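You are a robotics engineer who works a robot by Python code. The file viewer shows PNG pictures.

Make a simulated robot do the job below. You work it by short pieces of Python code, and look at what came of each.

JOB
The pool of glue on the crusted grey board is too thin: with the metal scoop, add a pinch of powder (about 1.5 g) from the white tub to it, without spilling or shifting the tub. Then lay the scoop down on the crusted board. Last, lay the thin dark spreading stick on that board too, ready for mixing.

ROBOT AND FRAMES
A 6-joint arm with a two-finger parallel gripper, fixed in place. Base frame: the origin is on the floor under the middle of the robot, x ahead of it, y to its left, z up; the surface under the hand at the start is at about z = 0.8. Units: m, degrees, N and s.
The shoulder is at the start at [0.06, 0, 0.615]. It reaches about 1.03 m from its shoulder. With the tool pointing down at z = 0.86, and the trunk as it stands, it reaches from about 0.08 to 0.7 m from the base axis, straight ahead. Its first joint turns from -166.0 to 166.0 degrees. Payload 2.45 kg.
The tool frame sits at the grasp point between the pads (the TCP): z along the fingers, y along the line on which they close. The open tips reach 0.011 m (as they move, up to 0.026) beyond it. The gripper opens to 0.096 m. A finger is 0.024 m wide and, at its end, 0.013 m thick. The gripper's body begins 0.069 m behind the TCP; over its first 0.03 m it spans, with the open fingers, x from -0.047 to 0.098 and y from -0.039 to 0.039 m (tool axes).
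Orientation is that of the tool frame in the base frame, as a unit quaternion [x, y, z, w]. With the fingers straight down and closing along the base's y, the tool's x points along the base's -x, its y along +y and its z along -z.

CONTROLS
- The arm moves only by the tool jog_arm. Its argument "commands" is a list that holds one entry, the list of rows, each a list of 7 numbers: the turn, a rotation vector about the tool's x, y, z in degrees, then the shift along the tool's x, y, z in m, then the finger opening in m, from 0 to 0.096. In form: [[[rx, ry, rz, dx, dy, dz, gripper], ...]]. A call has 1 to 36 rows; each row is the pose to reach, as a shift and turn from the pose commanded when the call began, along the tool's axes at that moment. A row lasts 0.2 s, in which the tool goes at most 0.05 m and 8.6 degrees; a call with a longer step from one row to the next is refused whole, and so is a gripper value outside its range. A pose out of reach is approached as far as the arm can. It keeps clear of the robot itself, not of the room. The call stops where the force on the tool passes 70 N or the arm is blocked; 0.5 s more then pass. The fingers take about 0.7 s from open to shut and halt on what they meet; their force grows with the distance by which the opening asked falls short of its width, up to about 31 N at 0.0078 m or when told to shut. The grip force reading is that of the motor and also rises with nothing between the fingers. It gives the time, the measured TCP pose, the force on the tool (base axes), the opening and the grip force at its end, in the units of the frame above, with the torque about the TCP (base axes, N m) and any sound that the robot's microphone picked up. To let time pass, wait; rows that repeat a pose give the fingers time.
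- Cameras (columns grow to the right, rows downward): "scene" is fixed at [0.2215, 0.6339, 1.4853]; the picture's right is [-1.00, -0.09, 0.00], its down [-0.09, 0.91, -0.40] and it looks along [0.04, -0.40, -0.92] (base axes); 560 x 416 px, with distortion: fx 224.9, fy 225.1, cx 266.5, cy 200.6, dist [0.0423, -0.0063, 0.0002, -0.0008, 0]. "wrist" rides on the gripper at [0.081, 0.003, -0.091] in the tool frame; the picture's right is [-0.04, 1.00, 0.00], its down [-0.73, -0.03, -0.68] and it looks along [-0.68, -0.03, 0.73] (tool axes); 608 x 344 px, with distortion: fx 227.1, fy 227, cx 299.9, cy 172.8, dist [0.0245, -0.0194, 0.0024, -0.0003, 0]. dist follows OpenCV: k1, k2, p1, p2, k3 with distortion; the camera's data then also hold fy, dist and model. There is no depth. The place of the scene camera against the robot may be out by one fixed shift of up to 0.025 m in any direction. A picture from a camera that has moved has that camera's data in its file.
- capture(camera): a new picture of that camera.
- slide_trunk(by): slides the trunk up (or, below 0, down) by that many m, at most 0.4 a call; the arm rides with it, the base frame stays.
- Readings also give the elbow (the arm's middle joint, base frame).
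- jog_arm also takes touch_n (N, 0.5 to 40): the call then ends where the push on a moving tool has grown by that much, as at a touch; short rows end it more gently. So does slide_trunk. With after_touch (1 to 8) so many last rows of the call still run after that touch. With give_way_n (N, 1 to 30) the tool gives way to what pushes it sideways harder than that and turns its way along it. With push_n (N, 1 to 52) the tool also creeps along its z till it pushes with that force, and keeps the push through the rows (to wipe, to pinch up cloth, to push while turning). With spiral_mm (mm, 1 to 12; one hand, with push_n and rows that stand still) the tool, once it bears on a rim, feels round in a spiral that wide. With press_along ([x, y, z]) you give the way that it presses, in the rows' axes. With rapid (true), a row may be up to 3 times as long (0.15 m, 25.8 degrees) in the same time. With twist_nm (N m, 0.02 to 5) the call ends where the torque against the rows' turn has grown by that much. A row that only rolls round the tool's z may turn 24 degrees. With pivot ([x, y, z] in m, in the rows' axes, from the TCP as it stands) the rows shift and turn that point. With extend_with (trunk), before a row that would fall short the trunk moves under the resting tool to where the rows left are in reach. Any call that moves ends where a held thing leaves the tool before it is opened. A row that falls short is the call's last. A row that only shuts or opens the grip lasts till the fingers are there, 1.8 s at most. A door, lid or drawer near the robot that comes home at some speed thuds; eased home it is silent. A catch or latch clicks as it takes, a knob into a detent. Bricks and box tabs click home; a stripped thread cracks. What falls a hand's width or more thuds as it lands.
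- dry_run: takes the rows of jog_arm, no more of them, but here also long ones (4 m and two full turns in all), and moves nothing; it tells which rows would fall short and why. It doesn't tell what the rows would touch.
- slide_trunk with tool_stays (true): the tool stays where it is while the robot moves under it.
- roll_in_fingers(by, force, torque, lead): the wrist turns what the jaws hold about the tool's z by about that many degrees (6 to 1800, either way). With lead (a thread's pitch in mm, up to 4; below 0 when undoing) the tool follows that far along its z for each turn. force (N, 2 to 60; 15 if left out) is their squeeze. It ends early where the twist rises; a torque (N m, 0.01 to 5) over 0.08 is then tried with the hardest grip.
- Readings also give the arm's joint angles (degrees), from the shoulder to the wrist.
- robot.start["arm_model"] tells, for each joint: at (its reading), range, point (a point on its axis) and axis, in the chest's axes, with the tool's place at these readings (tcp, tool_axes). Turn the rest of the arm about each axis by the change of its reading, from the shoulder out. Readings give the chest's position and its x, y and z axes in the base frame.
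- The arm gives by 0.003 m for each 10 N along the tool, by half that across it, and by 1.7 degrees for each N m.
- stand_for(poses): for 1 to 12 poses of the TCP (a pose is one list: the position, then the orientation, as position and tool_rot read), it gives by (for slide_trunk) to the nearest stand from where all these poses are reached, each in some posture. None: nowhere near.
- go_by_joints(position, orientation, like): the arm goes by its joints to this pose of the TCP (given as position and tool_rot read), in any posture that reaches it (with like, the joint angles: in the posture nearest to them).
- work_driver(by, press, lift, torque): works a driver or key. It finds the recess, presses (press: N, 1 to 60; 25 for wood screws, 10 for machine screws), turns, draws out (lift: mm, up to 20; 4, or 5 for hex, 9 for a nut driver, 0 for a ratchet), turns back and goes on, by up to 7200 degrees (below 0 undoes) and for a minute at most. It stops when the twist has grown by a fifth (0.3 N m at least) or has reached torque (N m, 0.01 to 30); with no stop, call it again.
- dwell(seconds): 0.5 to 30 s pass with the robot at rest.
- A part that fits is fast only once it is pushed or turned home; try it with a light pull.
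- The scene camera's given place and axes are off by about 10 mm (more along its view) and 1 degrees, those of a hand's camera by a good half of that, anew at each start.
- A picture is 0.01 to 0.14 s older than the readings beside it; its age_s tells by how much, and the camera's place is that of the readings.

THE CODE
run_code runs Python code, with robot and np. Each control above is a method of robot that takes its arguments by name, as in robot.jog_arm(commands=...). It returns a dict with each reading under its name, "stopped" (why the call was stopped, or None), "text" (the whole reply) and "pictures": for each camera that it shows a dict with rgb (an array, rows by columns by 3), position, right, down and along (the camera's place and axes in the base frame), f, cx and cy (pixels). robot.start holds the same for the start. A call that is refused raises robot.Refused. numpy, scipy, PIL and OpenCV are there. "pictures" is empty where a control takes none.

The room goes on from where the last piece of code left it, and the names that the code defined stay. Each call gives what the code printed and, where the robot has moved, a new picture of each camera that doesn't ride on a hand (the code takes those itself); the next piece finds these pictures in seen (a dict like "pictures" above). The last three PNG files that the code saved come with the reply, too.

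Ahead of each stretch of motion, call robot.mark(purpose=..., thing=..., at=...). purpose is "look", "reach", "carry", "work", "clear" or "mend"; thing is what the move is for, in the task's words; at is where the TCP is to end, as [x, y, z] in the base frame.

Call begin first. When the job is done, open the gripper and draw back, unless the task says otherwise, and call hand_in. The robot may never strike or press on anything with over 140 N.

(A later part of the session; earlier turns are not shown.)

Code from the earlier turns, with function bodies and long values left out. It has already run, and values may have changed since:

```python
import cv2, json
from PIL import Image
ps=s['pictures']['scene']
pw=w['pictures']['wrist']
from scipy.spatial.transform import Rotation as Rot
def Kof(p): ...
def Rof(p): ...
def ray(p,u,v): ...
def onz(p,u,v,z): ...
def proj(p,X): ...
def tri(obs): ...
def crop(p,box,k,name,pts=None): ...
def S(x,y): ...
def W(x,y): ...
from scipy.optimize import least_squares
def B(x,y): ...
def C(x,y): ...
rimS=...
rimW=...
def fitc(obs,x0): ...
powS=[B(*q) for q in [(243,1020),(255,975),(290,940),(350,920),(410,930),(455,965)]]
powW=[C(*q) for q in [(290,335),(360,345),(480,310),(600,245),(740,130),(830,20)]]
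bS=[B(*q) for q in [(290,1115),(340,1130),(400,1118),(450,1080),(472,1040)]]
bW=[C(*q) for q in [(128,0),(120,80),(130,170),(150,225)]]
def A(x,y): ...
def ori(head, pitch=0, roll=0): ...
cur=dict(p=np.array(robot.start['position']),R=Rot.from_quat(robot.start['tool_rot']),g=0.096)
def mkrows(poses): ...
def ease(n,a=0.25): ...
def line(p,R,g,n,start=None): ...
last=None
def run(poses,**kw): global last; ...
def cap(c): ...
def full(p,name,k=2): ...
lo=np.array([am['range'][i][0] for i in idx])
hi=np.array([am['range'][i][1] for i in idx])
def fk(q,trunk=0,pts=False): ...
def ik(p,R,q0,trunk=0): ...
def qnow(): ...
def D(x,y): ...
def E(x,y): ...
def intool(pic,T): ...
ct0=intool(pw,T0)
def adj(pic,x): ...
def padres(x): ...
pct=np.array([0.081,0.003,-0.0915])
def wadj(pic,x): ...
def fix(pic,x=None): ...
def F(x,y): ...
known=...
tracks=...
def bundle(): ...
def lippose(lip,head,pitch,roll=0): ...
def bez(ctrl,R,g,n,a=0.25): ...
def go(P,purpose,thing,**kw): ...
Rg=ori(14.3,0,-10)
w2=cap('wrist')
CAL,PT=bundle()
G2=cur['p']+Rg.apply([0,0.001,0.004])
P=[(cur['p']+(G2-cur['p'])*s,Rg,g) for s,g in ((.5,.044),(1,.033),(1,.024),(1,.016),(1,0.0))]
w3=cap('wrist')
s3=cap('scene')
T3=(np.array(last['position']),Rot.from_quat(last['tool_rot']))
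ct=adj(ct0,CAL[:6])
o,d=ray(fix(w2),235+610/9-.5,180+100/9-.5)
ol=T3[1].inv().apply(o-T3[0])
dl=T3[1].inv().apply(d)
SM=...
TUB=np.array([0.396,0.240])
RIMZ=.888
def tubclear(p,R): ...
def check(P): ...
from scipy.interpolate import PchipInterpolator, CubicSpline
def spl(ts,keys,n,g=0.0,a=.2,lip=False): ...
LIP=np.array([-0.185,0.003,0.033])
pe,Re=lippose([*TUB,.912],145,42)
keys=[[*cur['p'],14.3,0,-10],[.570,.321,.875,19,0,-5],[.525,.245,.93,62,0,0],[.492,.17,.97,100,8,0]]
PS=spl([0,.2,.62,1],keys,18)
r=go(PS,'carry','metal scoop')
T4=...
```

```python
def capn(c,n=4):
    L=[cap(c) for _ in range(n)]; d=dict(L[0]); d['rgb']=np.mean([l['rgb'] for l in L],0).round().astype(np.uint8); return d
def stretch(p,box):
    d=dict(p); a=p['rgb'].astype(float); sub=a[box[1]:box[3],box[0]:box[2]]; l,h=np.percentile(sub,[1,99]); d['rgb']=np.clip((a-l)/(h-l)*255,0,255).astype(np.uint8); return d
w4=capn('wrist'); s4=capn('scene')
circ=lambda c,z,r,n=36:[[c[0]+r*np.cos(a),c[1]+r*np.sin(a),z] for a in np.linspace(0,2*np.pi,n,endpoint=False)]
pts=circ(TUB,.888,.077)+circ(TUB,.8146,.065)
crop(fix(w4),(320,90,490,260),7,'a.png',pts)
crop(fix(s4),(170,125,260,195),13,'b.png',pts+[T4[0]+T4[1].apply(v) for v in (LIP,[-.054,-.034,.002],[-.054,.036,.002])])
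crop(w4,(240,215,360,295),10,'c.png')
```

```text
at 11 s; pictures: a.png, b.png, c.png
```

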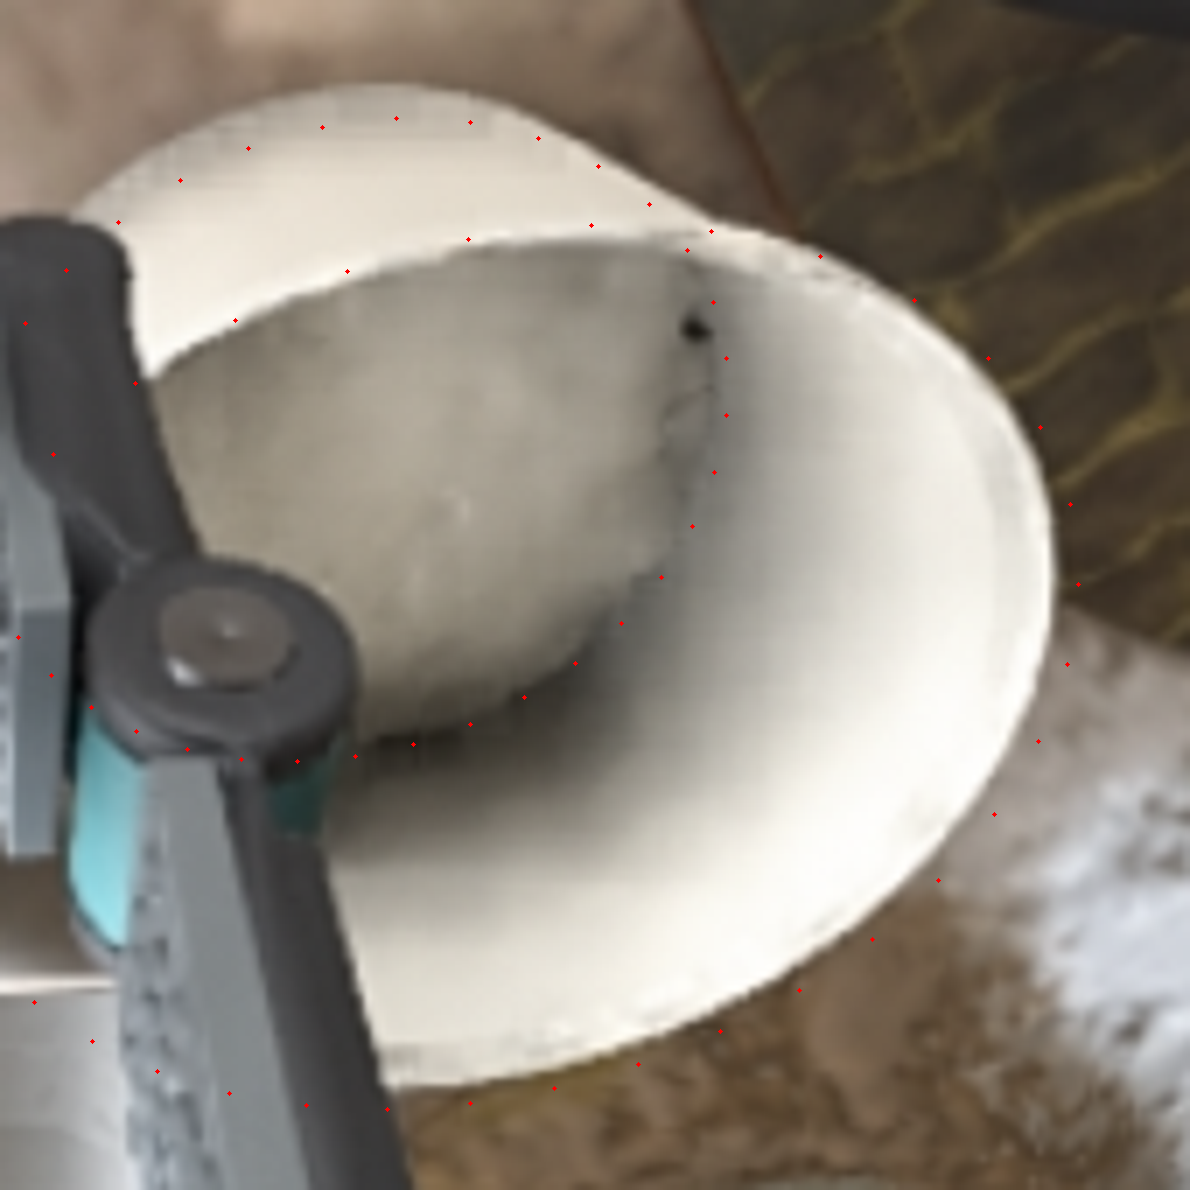

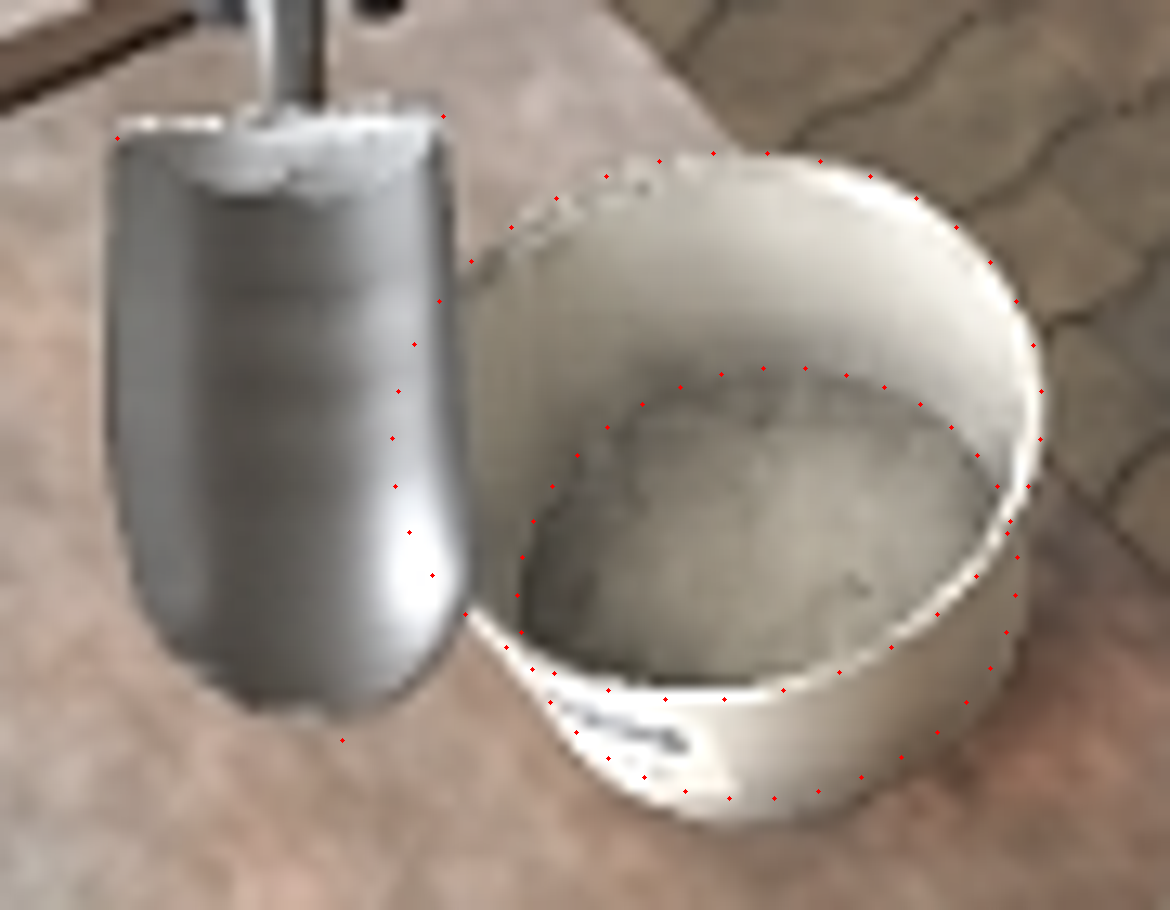

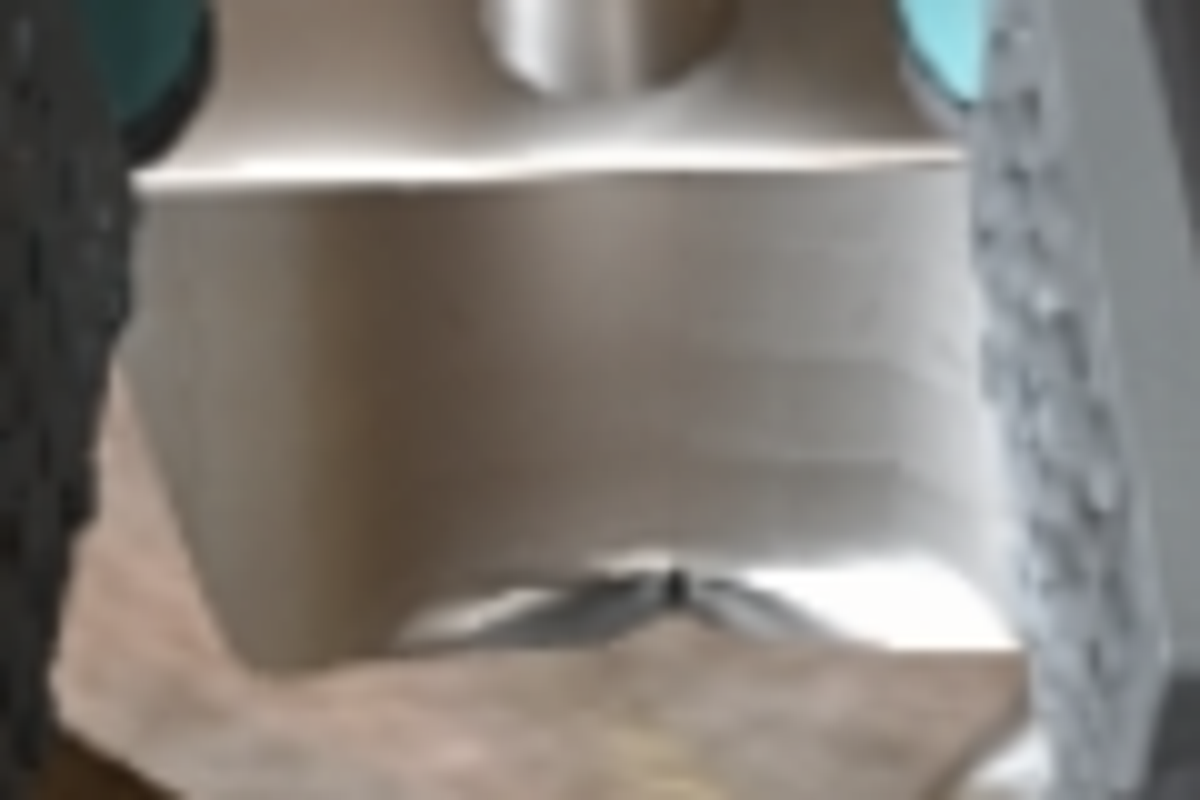

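```python
def G4(x,y): return (320+x/7-.5,90+y/7-.5)
def S4(x,y): return (170+x/13-.5,125+y/13-.5)
rim4=[G4(*q) for q in [(720,225),(850,258),(960,330),(1030,430),(1056,560),(1030,700),(950,835),(830,945),(680,1028),(540,1070),(420,1088)]]
rimS4=[S4(*q) for q in [(520,222),(620,168),(750,150),(880,178),(990,262),(1042,380),(1025,500),(940,615),(800,688),(670,703),(560,675)]]
rimobs=[(ps,q) for q in rimS]+[(pw,q) for q in rimW]+[(w4,q) for q in rim4]+[(s4,q) for q in rimS4]
tracks['stf2'].append((w4,W(44,104)))
tracks['b2']=[(ps,S(984,470)),(w4,W(1139,438))]
tracks['b4']=[(ps,S(497,914)),(w4,W(643,615))]
tracks['pool']=[(ps,S(763,668)),(w4,W(849,553))]
def bundle():
    names=list(tracks); X0=np.array([tri([(p,*q) for p,q in tracks[n]])[0] for n in names])
    def res(x):
        r=list(padres(x[:10])*np.r_[np.full(32,.6),np.ones(7)])+list(x[10:13]/.012)+list(x[13:16]/.017)
        cache={}
        def fx(p):
            if id(p) not in cache: cache[id(p)]=fix(p,x)
            return cache[id(p)]
        for p,q,T,l in known: r+=list((proj(fx(p),T[0]+T[1].apply(l))[0]-q)/.7)
        for n,X in zip(names,x[20:].reshape(-1,3)):
            for p,q in tracks[n]: r+=list((proj(fx(p),X)[0]-q)/(.6 if p['rgb'].shape[1]==560 else 1.0))
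        r+=[(np.linalg.norm(onz(fx(p),*q,x[18])[:2]-x[16:18])-x[19])/.0015 for p,q in rimobs]
        return np.array(r)
    rr=least_squares(res,np.r_[CAL,.396,.24,.887,.077,X0.ravel()],x_scale=.001,loss='soft_l1')
    print(rr.x[:20],np.round(rr.fun[39:],1))
    return rr.x[:16],dict(zip(names,rr.x[20:].reshape(-1,3)))
CAL,PT=bundle()
for k,v in PT.items(): print(k,v)
print('speck',tri([(fix(s4),*S4(860,585)),(fix(w4),*G4(450,505))]))
X,e=tri([(fix(s4),*S4(320,718)),(fix(w4),240+67.6-.5,215+61-.5)]); print('lip',T4[1].inv().apply(X-T4[0]),e)
pow4=[G4(*q) for q in [(705,290),(715,400),(690,500),(630,595),(560,665),(470,720),(370,745)]]
print(fitc([(fix(ps),q) for q in powS]+[(fix(pw),q) for q in powW]+[(fix(w4),q) for q in pow4],[.38,.26,.84,.06]))
b4_=[G4(*q) for q in [(110,185),(200,122),(300,90),(400,84),(480,98)]]
print(fitc([(fix(ps),q) for q in bS]+[(fix(pw),q) for q in bW]+[(fix(w4),q) for q in b4_],[.38,.26,.8,.06]))
def ortho(p,c,z,half,n=500):
    g=np.linspace(-half,half,n); X,Y=np.meshgrid(c[0]-g,c[1]+g); uv=proj(fix(p),np.c_[X.ravel(),Y.ravel(),np.full(X.size,z)]).reshape(n,n,2).astype(np.float32)
    return cv2.remap(p['rgb'],uv[...,0],uv[...,1],cv2.INTER_CUBIC)
def hp(a):
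    g=a.astype(np.float32).mean(2); return np.clip(128+(g-cv2.GaussianBlur(g,(0,0),14))*9,0,255).astype(np.uint8)
Image.fromarray(np.hstack([hp(ortho(p,TUB,.825,.08)) for p in (s4,pw,w4)])).save('a.png')
```

```text
[-0.0087  0.0024  0.0118  0.001   0.      0.0011  0.011   0.0419  0.0162
  0.0102  0.0077 -0.0073 -0.0128  0.0097 -0.0072 -0.0057  0.397   0.2395
  0.8864  0.0767] [ 0.6 -0.6 -1.1  0.6 -0.4 -0.3  0.9 -0.5  0.4 -0.6  0.   0.2 -0.4 -0.
  0.7 -0.2  0.3 -1.4  0.1  0.5 -0.  -0.3 -0.5 -0.5  0.4  1.1 -0.  -0.1
  0.1 -0.5 -0.8 -0.7  0.1  1.1 -0.2 -0.4  0.3 -0.3  1.   0.1 -0.4  1.5
  0.6  0.1 -0.1 -0.1  0.9  1.7  0.2 -0.6 -0.1 -0.1 -0.3  0.4 -0.1  1.3
 -0.4 -2.1 -0.3  0.7  0.1  0.1  0.5 -0.  -0.1 -0.2 -0.1 -0.   0.  -0.1
 -0.5  0.6  0.4 -0.1  0.5 -0.1 -0.9  0.2  0.2 -0.1 -0.2  0.1 -0.3  0.
 -0.4 -0.5 -0.7  0.1 -0.1  0.7  0.1 -1.1 -1.3 -0.5 -0.5  0.  -0.3  0.2
 -0.1 -0.3  0.1  0.5  0.4  0.5 -0.1  0.3  0.3 -0.  -0.4 -0.3 -0.1  0.
  0.  -0.5 -0.4  0.2  1.   0.7  0.4 -0.1  0.1  0.1  0.4  0.5  0.7  0.2]
c- [0.6449 0.3126 0.835 ]
c+ [0.627  0.3795 0.8225]
hbase [0.6354 0.3427 0.8198]
hball [0.5597 0.3242 0.8248]
stf1 [0.7671 0.1865 0.7961]
stf2 [0.7759 0.1724 0.8046]
stn [ 0.4986 -0.0201  0.7958]
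b2 [0.0378 0.3092 0.7994]
b4 [0.374  0.6634 0.7924]
pool [0.2057 0.4855 0.8053]
speck (array([0.374 , 0.2417, 0.8151]), [0.0012, 0.0012])
lip [-0.1813  0.0012  0.0283] [0.002, 0.002]
(array([0.3971, 0.2399, 0.8148, 0.0645]), array([-0.0017,  0.0001,  0.0004,  0.0002, -0.0006,  0.    ,  0.0012,
        0.0017, -0.0008, -0.0019, -0.0006,  0.0023,  0.0007, -0.0005,
       -0.0007, -0.0007,  0.0003,  0.0011, -0.0004]))
(array([0.3975, 0.2397, 0.8028, 0.0656]), array([ 0.0006,  0.0008, -0.0007, -0.0011,  0.0007,  0.0011,  0.0003,
       -0.0004, -0.0005, -0.0011,  0.0003,  0.0004,  0.    , -0.0003]))
at 11 s; pictures: a.png
```

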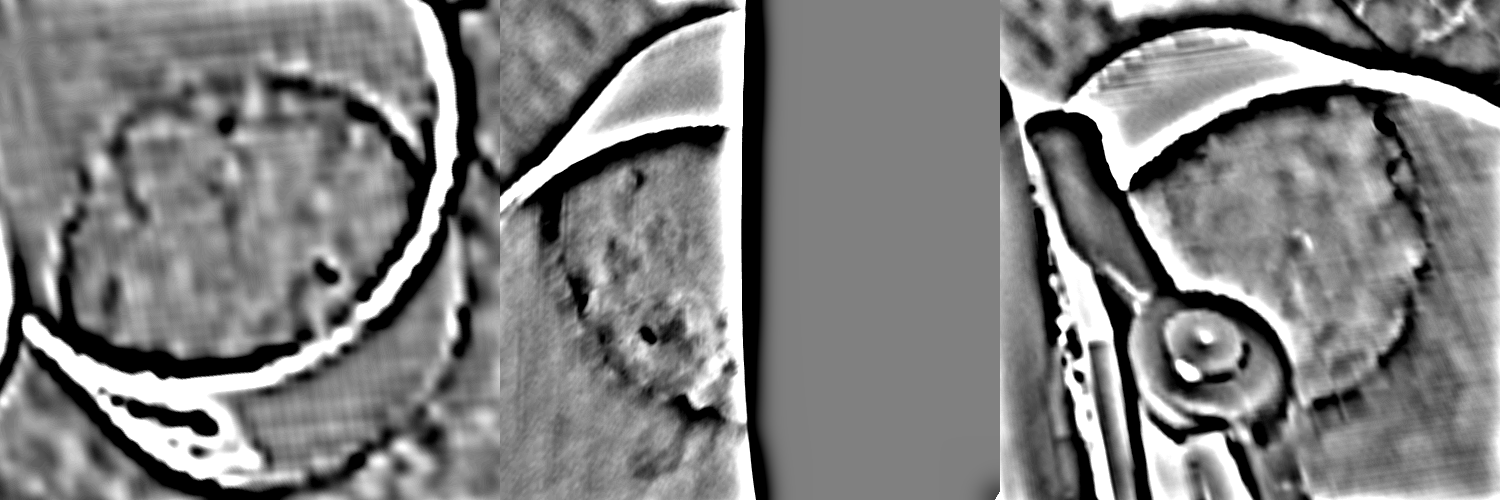

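```python
TUB=np.array([0.397,0.2397]); RIMZ=.887
LIP=np.array([-0.182,0.002,0.031])
HD=157; u=np.array([np.cos(np.radians(HD)),np.sin(np.radians(HD))])
def lk(s,z,pit,h=None): return [*(TUB+u*s),z,HD if h is None else h,pit,0]
l0=cur['p']+cur['R'].apply(LIP)
keys=[[*l0,100,8,0],[.405,.295,.912,130,26,0],lk(.016,.888,41,154),lk(.012,.822,45)]
PS=spl([0,.33,.66,1],keys,20,lip=True)
check(PS)
```

```text
0 [0.493 0.17  0.972] lip [0.457 0.341 0.914] [-25  13  55  -9 114 -79]  [0.031 0.91 ] step 0.002 1.3
1 [0.495 0.169 0.977] lip [0.452 0.338 0.914] [-26  13  54 -11 114 -82]  [0.031 0.91 ] step 0.005 3.0
2 [0.497 0.169 0.984] lip [0.443 0.332 0.914] [-27  14  52 -14 115 -86] LIMIT [0.029 0.91 ] step 0.008 4.7
3 [0.5   0.171 0.993] lip [0.433 0.323 0.914] [-29  15  50 -17 116 -92] LIMIT [0.025 0.91 ] step 0.01 6.2
4 [0.502 0.173 1.002] lip [0.422 0.315 0.913] [-30  15  49 -21 115 -98] LIMIT [0.023 0.91 ] step 0.01 6.5
5 [0.503 0.177 1.011] lip [0.413 0.306 0.913] [ -32   14   49  -25  114 -103]  [0.024 0.909] step 0.009 6.2
6 [0.503 0.181 1.018] lip [0.406 0.297 0.912] [ -34   13   50  -27  112 -107]  [0.026 0.909] step 0.009 6.0
7 [0.503 0.184 1.025] lip [0.4   0.287 0.911] [ -35   12   51  -30  109 -111]  [0.032 0.908] step 0.008 6.1
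8 [0.501 0.188 1.03 ] lip [0.394 0.275 0.908] [ -37   10   55  -32  105 -114]  [0.038 0.905] step 0.006 6.5
9 [0.498 0.19  1.033] lip [0.389 0.264 0.903] [ -38    7   59  -34  100 -117]  [0.043 0.901] step 0.005 6.3
10 [0.494 0.193 1.034] lip [0.385 0.254 0.898] [ -40    4   63  -35   96 -119]  [0.048 0.895] step 0.005 5.4
11 [0.49  0.195 1.033] lip [0.383 0.247 0.892] [ -41    2   67  -37   92 -120]  [0.05  0.889] step 0.005 3.9
12 [0.488 0.197 1.029] lip [0.382 0.246 0.885] [ -42    1   70  -38   90 -120]  [0.05  0.883] step 0.005 1.9
13 [0.486 0.2   1.023] lip [0.382 0.245 0.877] [ -42    0   72  -38   88 -119]  [0.048 0.874] step 0.007 1.4
14 [0.484 0.202 1.014] lip [0.383 0.245 0.866] [ -43   -1   75  -39   86 -118]  [0.044 0.864] step 0.009 1.2
15 [0.484 0.203 1.003] lip [0.383 0.245 0.854] [ -43   -2   78  -40   84 -116]  [0.036 0.851] step 0.011 0.9
16 [0.484 0.204 0.991] lip [0.384 0.244 0.841] [ -44   -3   81  -41   83 -115]  [0.027 0.839] step 0.012 0.6
17 [0.484 0.204 0.982] lip [0.385 0.244 0.831] [ -44   -3   83  -41   81 -114]  [0.02  0.829] step 0.01 0.2
18 [0.485 0.205 0.975] lip [0.386 0.244 0.825] [ -44   -4   84  -41   80 -113]  [0.015 0.823] step 0.006 0.1
19 [0.485 0.205 0.973] lip [0.386 0.244 0.822] [ -43   -4   85  -41   80 -113]  [0.013 0.82 ] step 0.003 0.0
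at 11 s; pictures: none, as the robot has not moved
```

```python
keys=[[*l0,100,8,0],[.396,.292,.910,130,24,0],lk(.018,.886,43,154),lk(.012,.821,50)]
PS=spl([0,.33,.66,1],keys,19,lip=True)
check(PS)
r=go(PS,'carry','metal scoop')
def look(tag=''):
    global wl,sl,Tl
    wl=capn('wrist',6); sl=capn('scene',6); Tl=(np.array(last['position']),Rot.from_quat(last['tool_rot']))
    L=Tl[0]+Tl[1].apply(LIP); print('lip',L)
    u_,v_=proj(fix(sl),L)[0].astype(int)
    full(wl,'w.png'); crop(wl,(240,215,370,320),9,'c.png'); crop(sl,(u_-50,v_-45,u_+40,v_+35),12,'b.png')
    return wl,sl,Tl
if r: w5,s5,T5=look()
```

```text
0 [0.492 0.169 0.972] lip [0.456 0.341 0.914] [-25  13  56  -9 114 -79]  [0.031 0.91 ] step 0.002 1.3
1 [0.493 0.168 0.976] lip [0.449 0.336 0.914] [-26  13  55 -11 114 -82]  [0.03 0.91] step 0.004 3.1
2 [0.494 0.167 0.982] lip [0.437 0.329 0.914] [-27  13  54 -13 114 -87]  [0.027 0.91 ] step 0.006 4.9
3 [0.494 0.167 0.99 ] lip [0.423 0.319 0.913] [-28  13  53 -16 114 -93]  [0.023 0.909] step 0.008 6.4
4 [0.495 0.169 0.998] lip [0.411 0.309 0.912] [-30  13  53 -20 113 -98]  [0.023 0.909] step 0.008 6.6
5 [0.495 0.172 1.006] lip [0.401 0.3   0.911] [ -32   12   53  -23  112 -103]  [0.024 0.908] step 0.009 6.4
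6 [0.497 0.176 1.014] lip [0.395 0.29  0.91 ] [ -33   11   53  -26  110 -108]  [0.029 0.907] step 0.009 6.3
7 [0.497 0.181 1.021] lip [0.391 0.28  0.907] [ -35   10   55  -29  107 -112]  [0.036 0.904] step 0.009 6.9
8 [0.496 0.187 1.028] lip [0.386 0.268 0.903] [ -37    8   58  -32  102 -115]  [0.041 0.901] step 0.009 7.2
9 [0.492 0.192 1.032] lip [0.383 0.258 0.898] [ -40    5   63  -35   98 -118]  [0.045 0.896] step 0.008 6.8
10 [0.486 0.196 1.034] lip [0.381 0.25  0.892] [ -41    2   67  -38   93 -119]  [0.048 0.89 ] step 0.007 5.5
11 [0.482 0.2   1.033] lip [0.38  0.247 0.886] [ -43    0   70  -40   91 -118]  [0.049 0.884] step 0.006 3.4
12 [0.478 0.203 1.028] lip [0.38  0.246 0.878] [ -44   -1   74  -41   89 -117]  [0.047 0.876] step 0.007 2.1
13 [0.475 0.205 1.021] lip [0.381 0.245 0.867] [ -45   -2   77  -43   87 -115]  [0.046 0.865] step 0.008 1.9
14 [0.472 0.207 1.011] lip [0.381 0.245 0.855] [ -46   -4   80  -45   85 -113]  [0.044 0.853] step 0.01 1.6
15 [0.471 0.209 1.   ] lip [0.383 0.245 0.841] [ -47   -4   84  -46   83 -111]  [0.036 0.84 ] step 0.012 1.1
16 [0.471 0.21  0.99 ] lip [0.384 0.244 0.831] [ -47   -5   86  -47   81 -110]  [0.029 0.829] step 0.01 0.5
17 [0.472 0.21  0.983] lip [0.385 0.244 0.824] [ -47   -5   87  -47   80 -109]  [0.024 0.822] step 0.007 0.2
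18 [0.473 0.21  0.98 ] lip [0.386 0.244 0.821] [ -47   -5   88  -47   80 -109]  [0.022 0.819] step 0.003 0.0
every row is in reach
time_s: 14.8
position: [0.4736, 0.2101, 0.9804]
tool_rot: [0.888, -0.18, 0.414, 0.084]
force: [1.2, -0.1, -1.3]
moment: [-0.02, -0.05, 0.0]
width: 0.0214
gripper_force: 30.6
joint angles: [-47.0, -5.3, 0.0, 87.8, -46.9, 79.8, -108.9]
elbow: [0.0647, 0.0007, 1.0333]
joints allow a turn about the tool's z of: [280.0, -60.0]
trunk travel left (down, up): [-0.15, 0.0]
chest position: [-0.0004, -0.001, 0.6142]
chest axes: [[1.0, 0.0, 0.0], [0.0, 1.0, -0.0001], [0.0, 0.0001, 1.0]]
err [0.001  0.0003 0.0001] [-0.0049  0.0096  0.0786]
lip [0.3869 0.2446 0.8211]
at 15 s; pictures: scene, w.png, c.png, b.png
```

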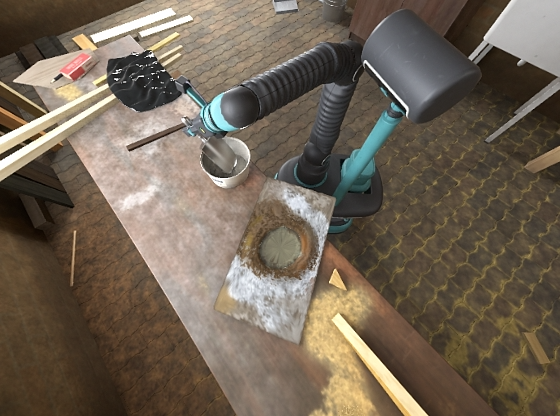

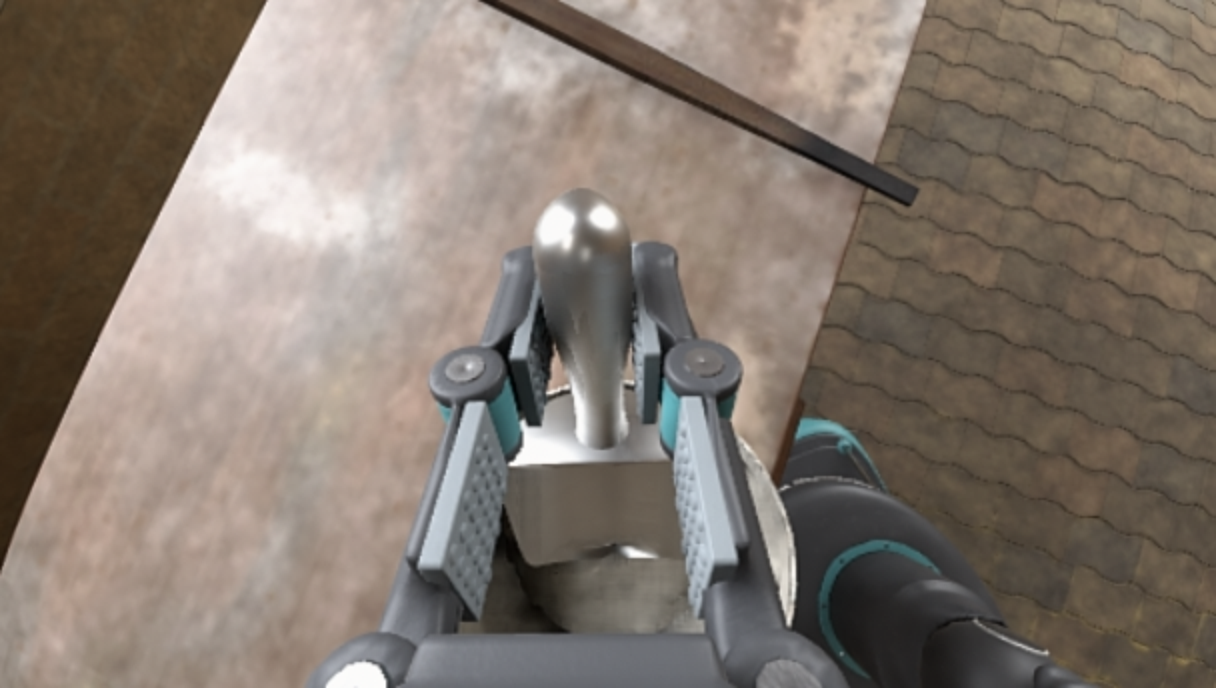

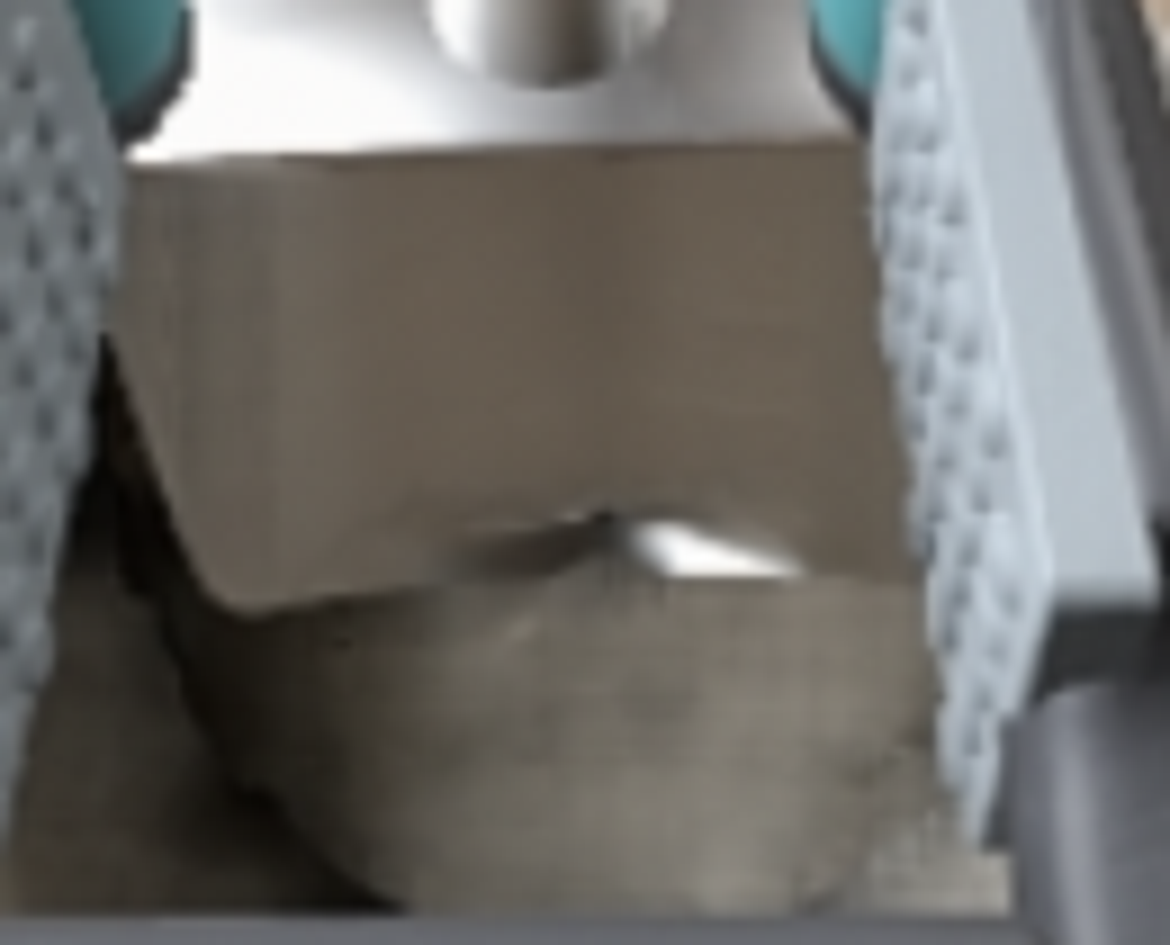

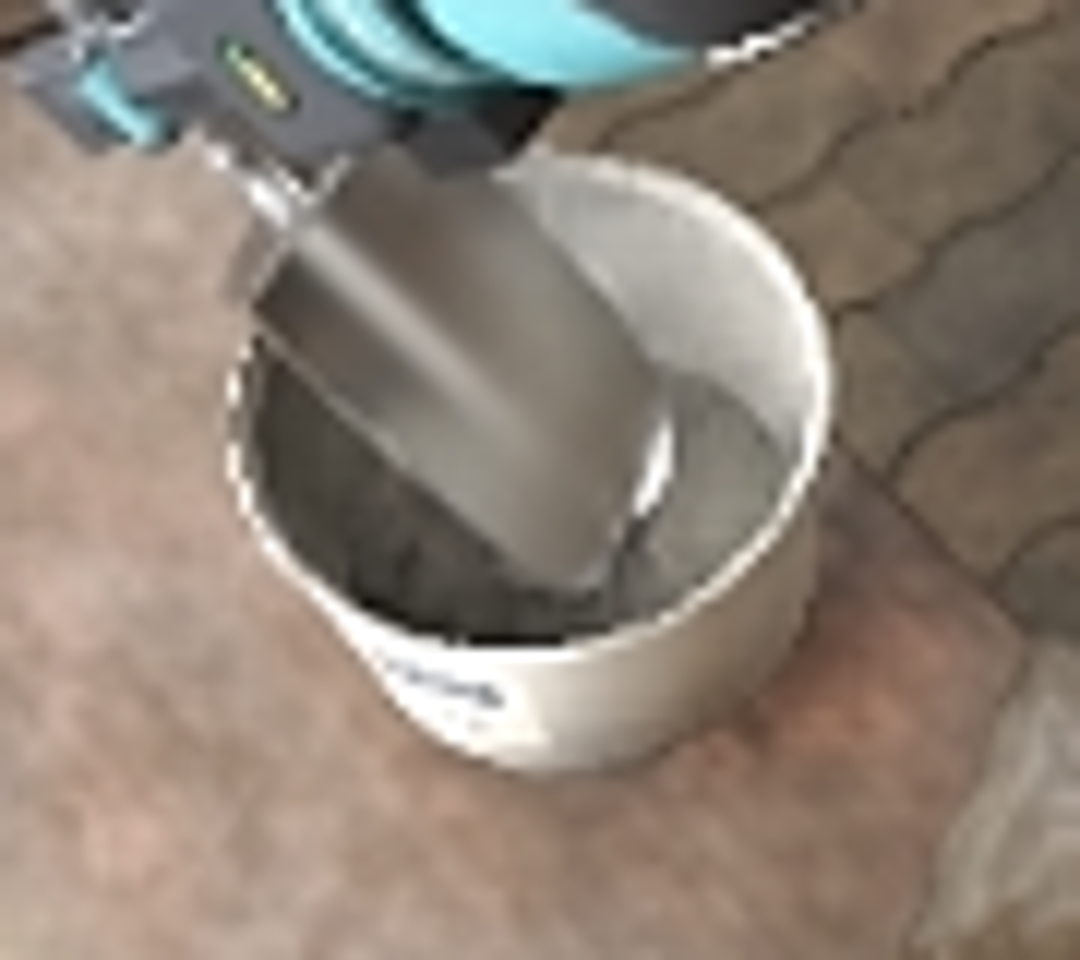

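```python
def Cc(x,y): return (240+x/9-.5,215+y/9-.5)
print('speck',tri([(fix(s4),*S4(860,585)),(fix(w4),*G4(450,505)),(fix(w5),*Cc(655,710))]), (proj(fix(w5),[0.374,0.2417,0.8151])[0]+.5-[240,215])*9)
keys=[lk(.012,.821,50),lk(.020,.8095,47),lk(.036,.809,41)]
PS=spl([0,.42,1],keys,8,lip=True)
check(PS)
r=go(PS,'work','powder in the white tub',touch_n=4)
if r: w6,s6,T6=look()
```

```text
speck (array([0.3706, 0.2442, 0.8184]), [0.0019, 0.0059, 0.007]) [660.4557 601.1295]
0 [0.473 0.21  0.978] lip [0.385 0.245 0.819] [ -47   -5   88  -47   80 -109]  [0.02  0.817] step 0.003 0.3
1 [0.473 0.21  0.971] lip [0.383 0.246 0.814] [ -47   -5   88  -46   80 -109]  [0.017 0.812] step 0.007 0.9
2 [0.473 0.21  0.965] lip [0.38  0.247 0.81 ] [ -46   -5   89  -45   79 -109]  [0.015 0.808] step 0.006 1.2
3 [0.473 0.21  0.962] lip [0.377 0.248 0.809] [ -46   -5   88  -43   80 -110]  [0.014 0.807] step 0.003 1.3
4 [0.473 0.21  0.96 ] lip [0.373 0.25  0.809] [ -45   -5   88  -42   80 -110]  [0.013 0.807] step 0.003 1.4
5 [0.473 0.21  0.956] lip [0.369 0.251 0.809] [ -45   -4   88  -40   80 -111]  [0.013 0.807] step 0.003 1.6
6 [0.472 0.21  0.953] lip [0.365 0.253 0.809] [ -44   -4   87  -38   80 -112]  [0.014 0.807] step 0.003 1.6
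7 [0.472 0.21  0.952] lip [0.364 0.254 0.809] [ -44   -4   87  -38   81 -112]  [0.014 0.807] step 0.001 0.7
every row is in reach
time_s: 17.4
position: [0.4731, 0.2104, 0.9508]
tool_rot: [0.918, -0.186, 0.343, 0.071]
force: [0.7, 0.1, -0.4]
moment: [-0.06, -0.08, -0.03]
width: 0.0214
gripper_force: 30.0
joint angles: [-43.6, -4.2, 0.0, 87.3, -37.7, 80.3, -112.7]
elbow: [0.0676, 0.0051, 1.034]
joints allow a turn about the tool's z of: [280.0, -60.0]
trunk travel left (down, up): [-0.15, 0.0]
chest position: [-0.0004, -0.001, 0.6142]
chest axes: [[1.0, 0.0, -0.0001], [0.0, 1.0, -0.0001], [0.0001, 0.0001, 1.0]]
err [ 0.0007  0.0005 -0.001 ] [-0.1485  0.055   0.0331]
lip [0.3644 0.2538 0.808 ]
at 26 s; pictures: scene, w.png, c.png, b.png
```

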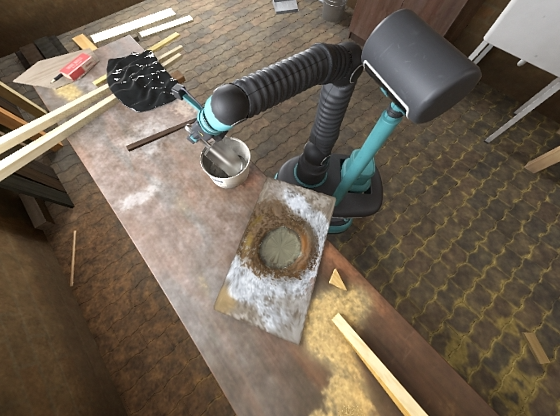

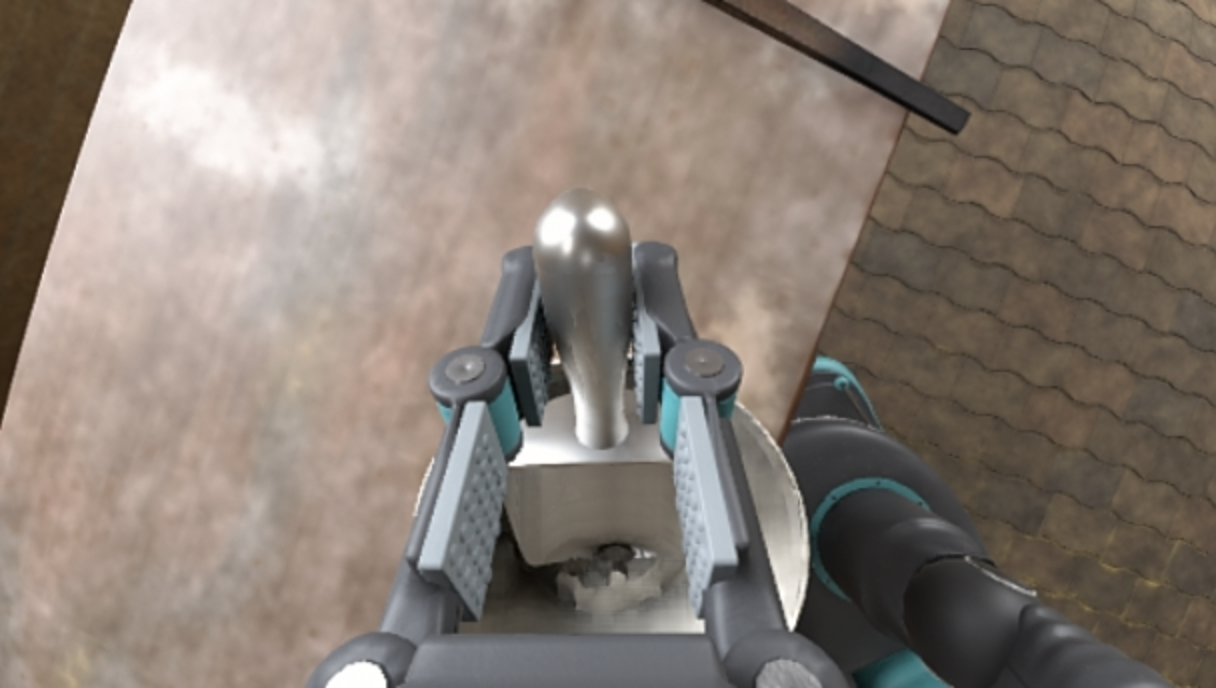

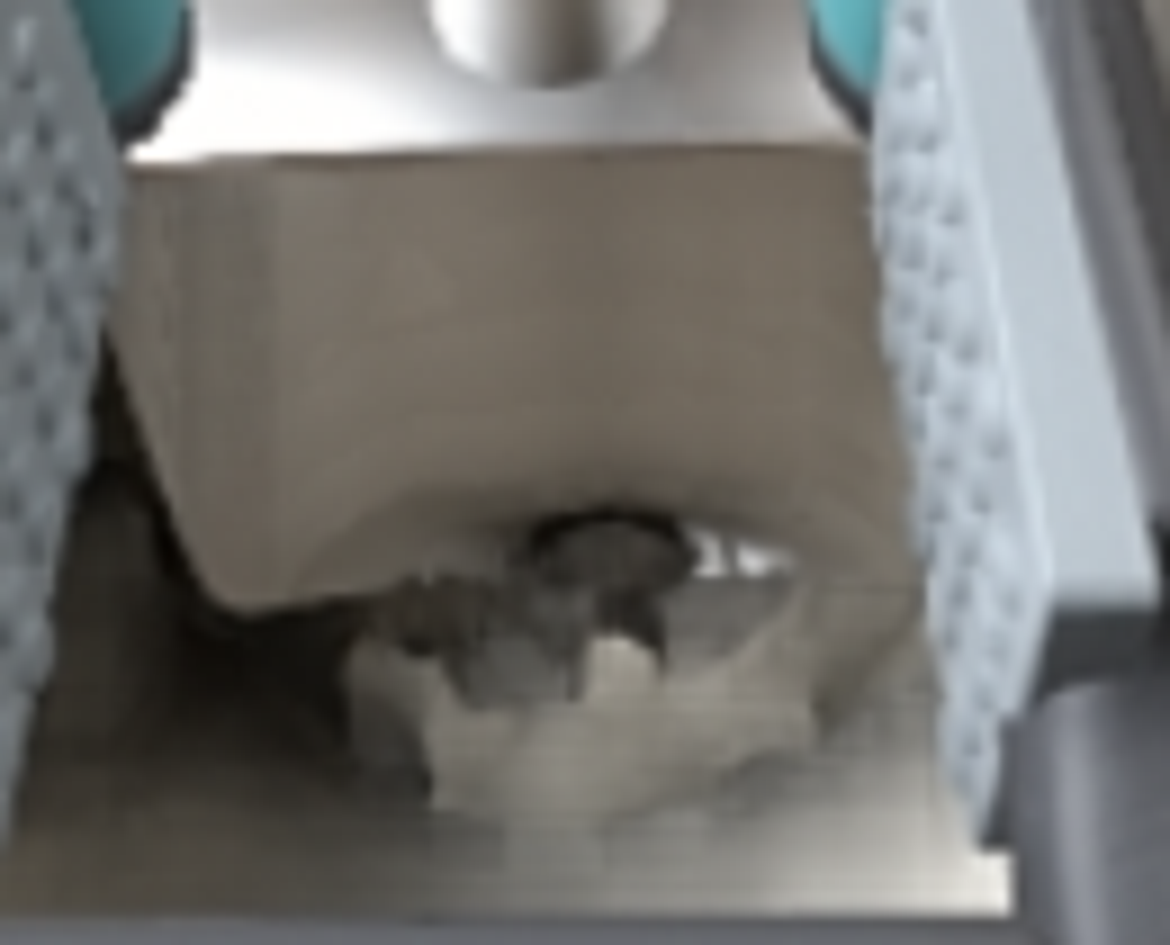

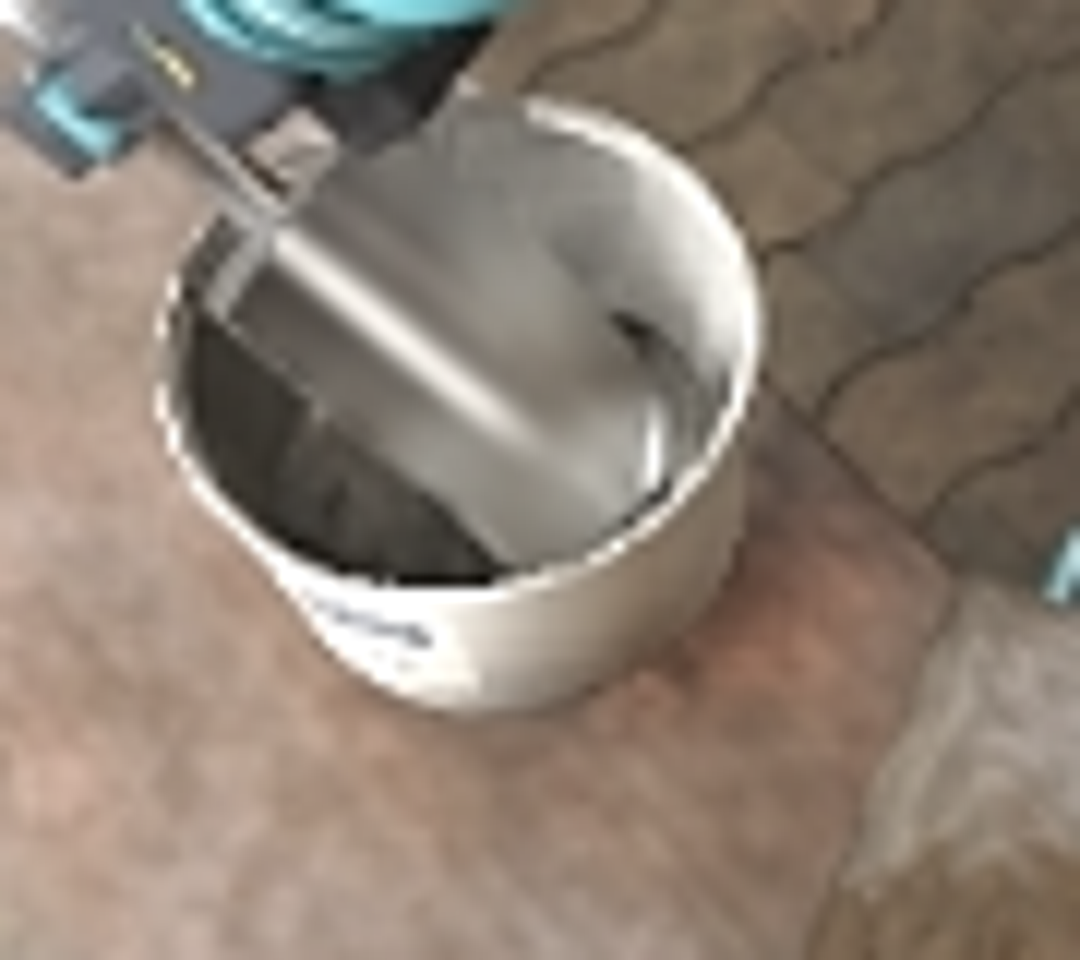

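```python
box=(270,258,345,312)
crop(stretch(w6,box),box,16,'a.png')
x=robot.capture(camera='wrist'); print(x.keys()); w6b=x['pictures']['wrist']
crop(stretch(w6b,box),box,16,'c.png')
```

```text
dict_keys(['stopped', 'text', 'taken', 'pictures'])
at 29 s; pictures: a.png, c.png
```

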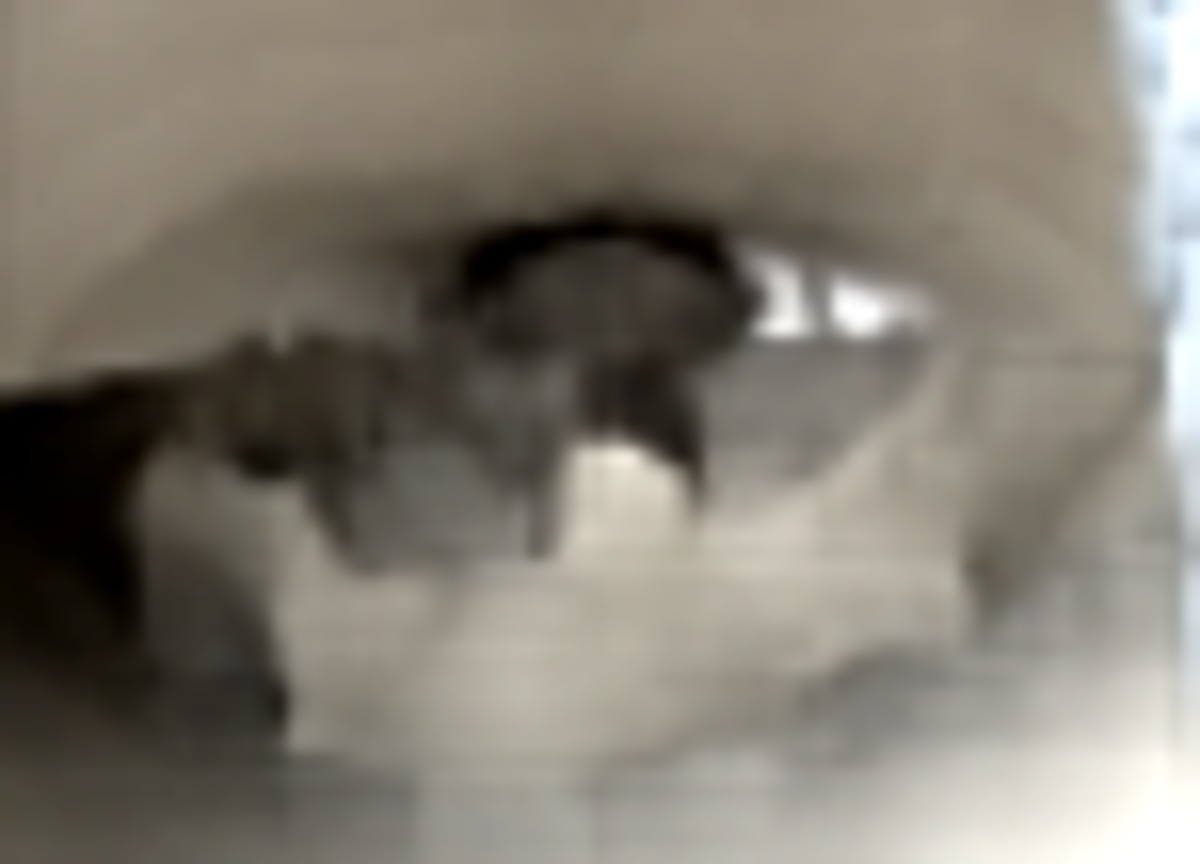

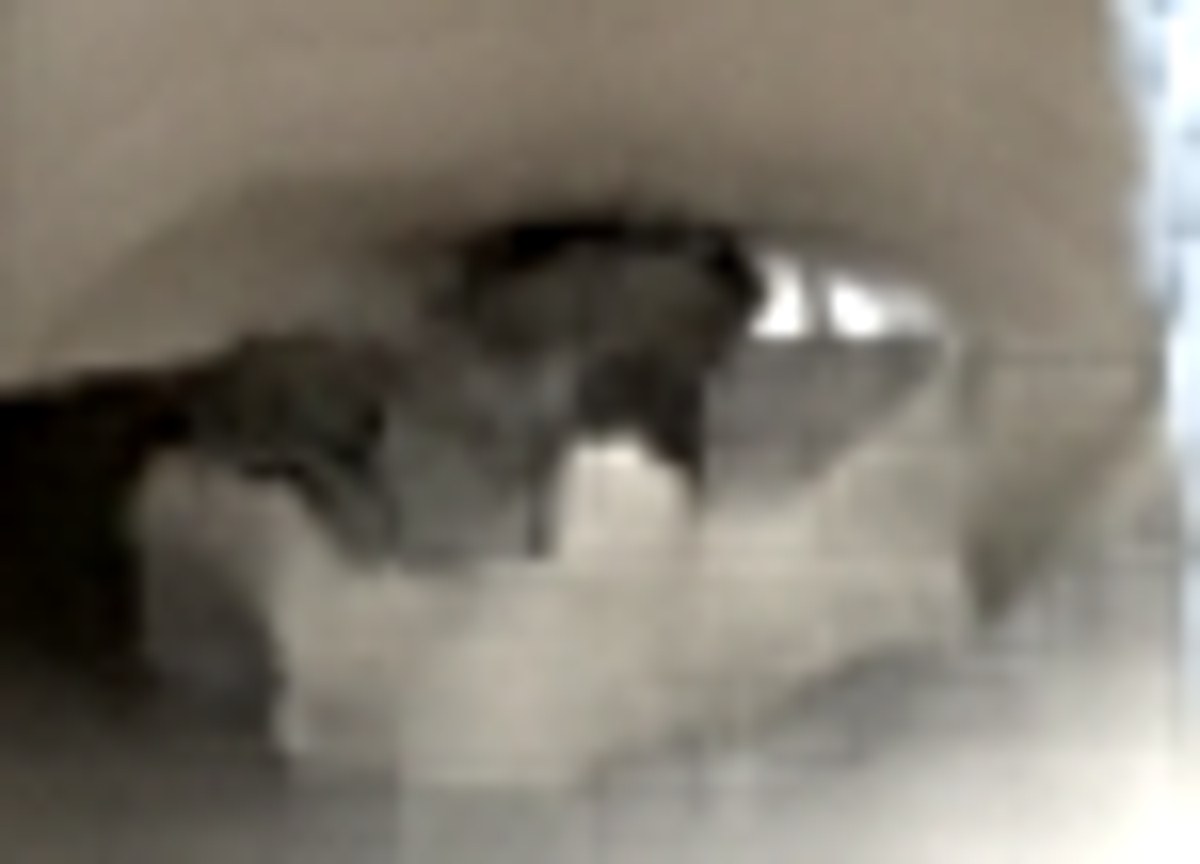

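```python
keys=[lk(.036,.809,41),lk(.046,.810,36),lk(.047,.828,28.5),lk(.044,.865,14)]
PS=spl([0,.3,.58,1],keys,11,lip=True)
print([np.round(tubclear(p,R)[0],3) for p,R,g in PS])
def look(n=2):
    global wl,sl,Tl
    wl=capn('wrist',n); sl=capn('scene',1); Tl=(np.array(last['position']),Rot.from_quat(last['tool_rot']))
    L=Tl[0]+Tl[1].apply(LIP); print('lip',L)
    u_,v_=proj(fix(sl),L)[0].astype(int)
    full(wl,'w.png'); crop(wl,(240,215,370,320),9,'c.png'); crop(sl,(u_-50,v_-45,u_+40,v_+35),12,'b.png')
    return wl,sl,Tl
if min(tubclear(p,R)[0] for p,R,g in PS)>.005:
    r=go(PS,'work','powder in the white tub')
    if r: w7,s7,T7=look()
```

```text
[np.float64(0.015), np.float64(0.017), np.float64(0.017), np.float64(0.015), np.float64(0.013), np.float64(0.01), np.float64(0.007), np.float64(0.004), np.float64(0.003), np.float64(0.006), np.float64(0.006)]
at 29 s; pictures: none, as the robot has not moved
```

```python
keys=[lk(.036,.809,41),lk(.046,.810,36),lk(.048,.828,30),lk(.048,.870,14)]
PS=spl([0,.3,.58,1],keys,11,lip=True)
print([float(np.round(tubclear(p,R)[0],3)) for p,R,g in PS])
if min(tubclear(p,R)[0] for p,R,g in PS)>.005:
    r=go(PS,'work','powder in the white tub')
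    if r: w7,s7,T7=look()
```

```text
[0.015, 0.016, 0.017, 0.016, 0.014, 0.013, 0.01, 0.009, 0.009, 0.01, 0.01]
every row is in reach
time_s: 34.9
position: [0.5112, 0.1945, 0.9436]
tool_rot: [0.973, -0.194, 0.119, 0.024]
force: [0.3, 0.6, -0.7]
moment: [-0.06, -0.07, 0.04]
width: 0.0214
gripper_force: 30.4
joint angles: [-28.0, 7.4, 0.0, 67.8, -10.7, 95.8, -131.3]
elbow: [0.1435, 0.0451, 1.0231]
joints allow a turn about the tool's z of: [300.0, -40.0]
trunk travel left (down, up): [-0.15, 0.0]
chest position: [-0.0003, -0.001, 0.6142]
chest axes: [[1.0, 0.0, -0.0002], [0.0, 1.0, -0.0002], [0.0002, 0.0002, 1.0]]
err [ 0.002   0.0003 -0.0005] [-0.0094  0.0564  0.4443]
lip [0.3542 0.2575 0.8696]
at 35 s; pictures: scene, w.png, c.png, b.png
```

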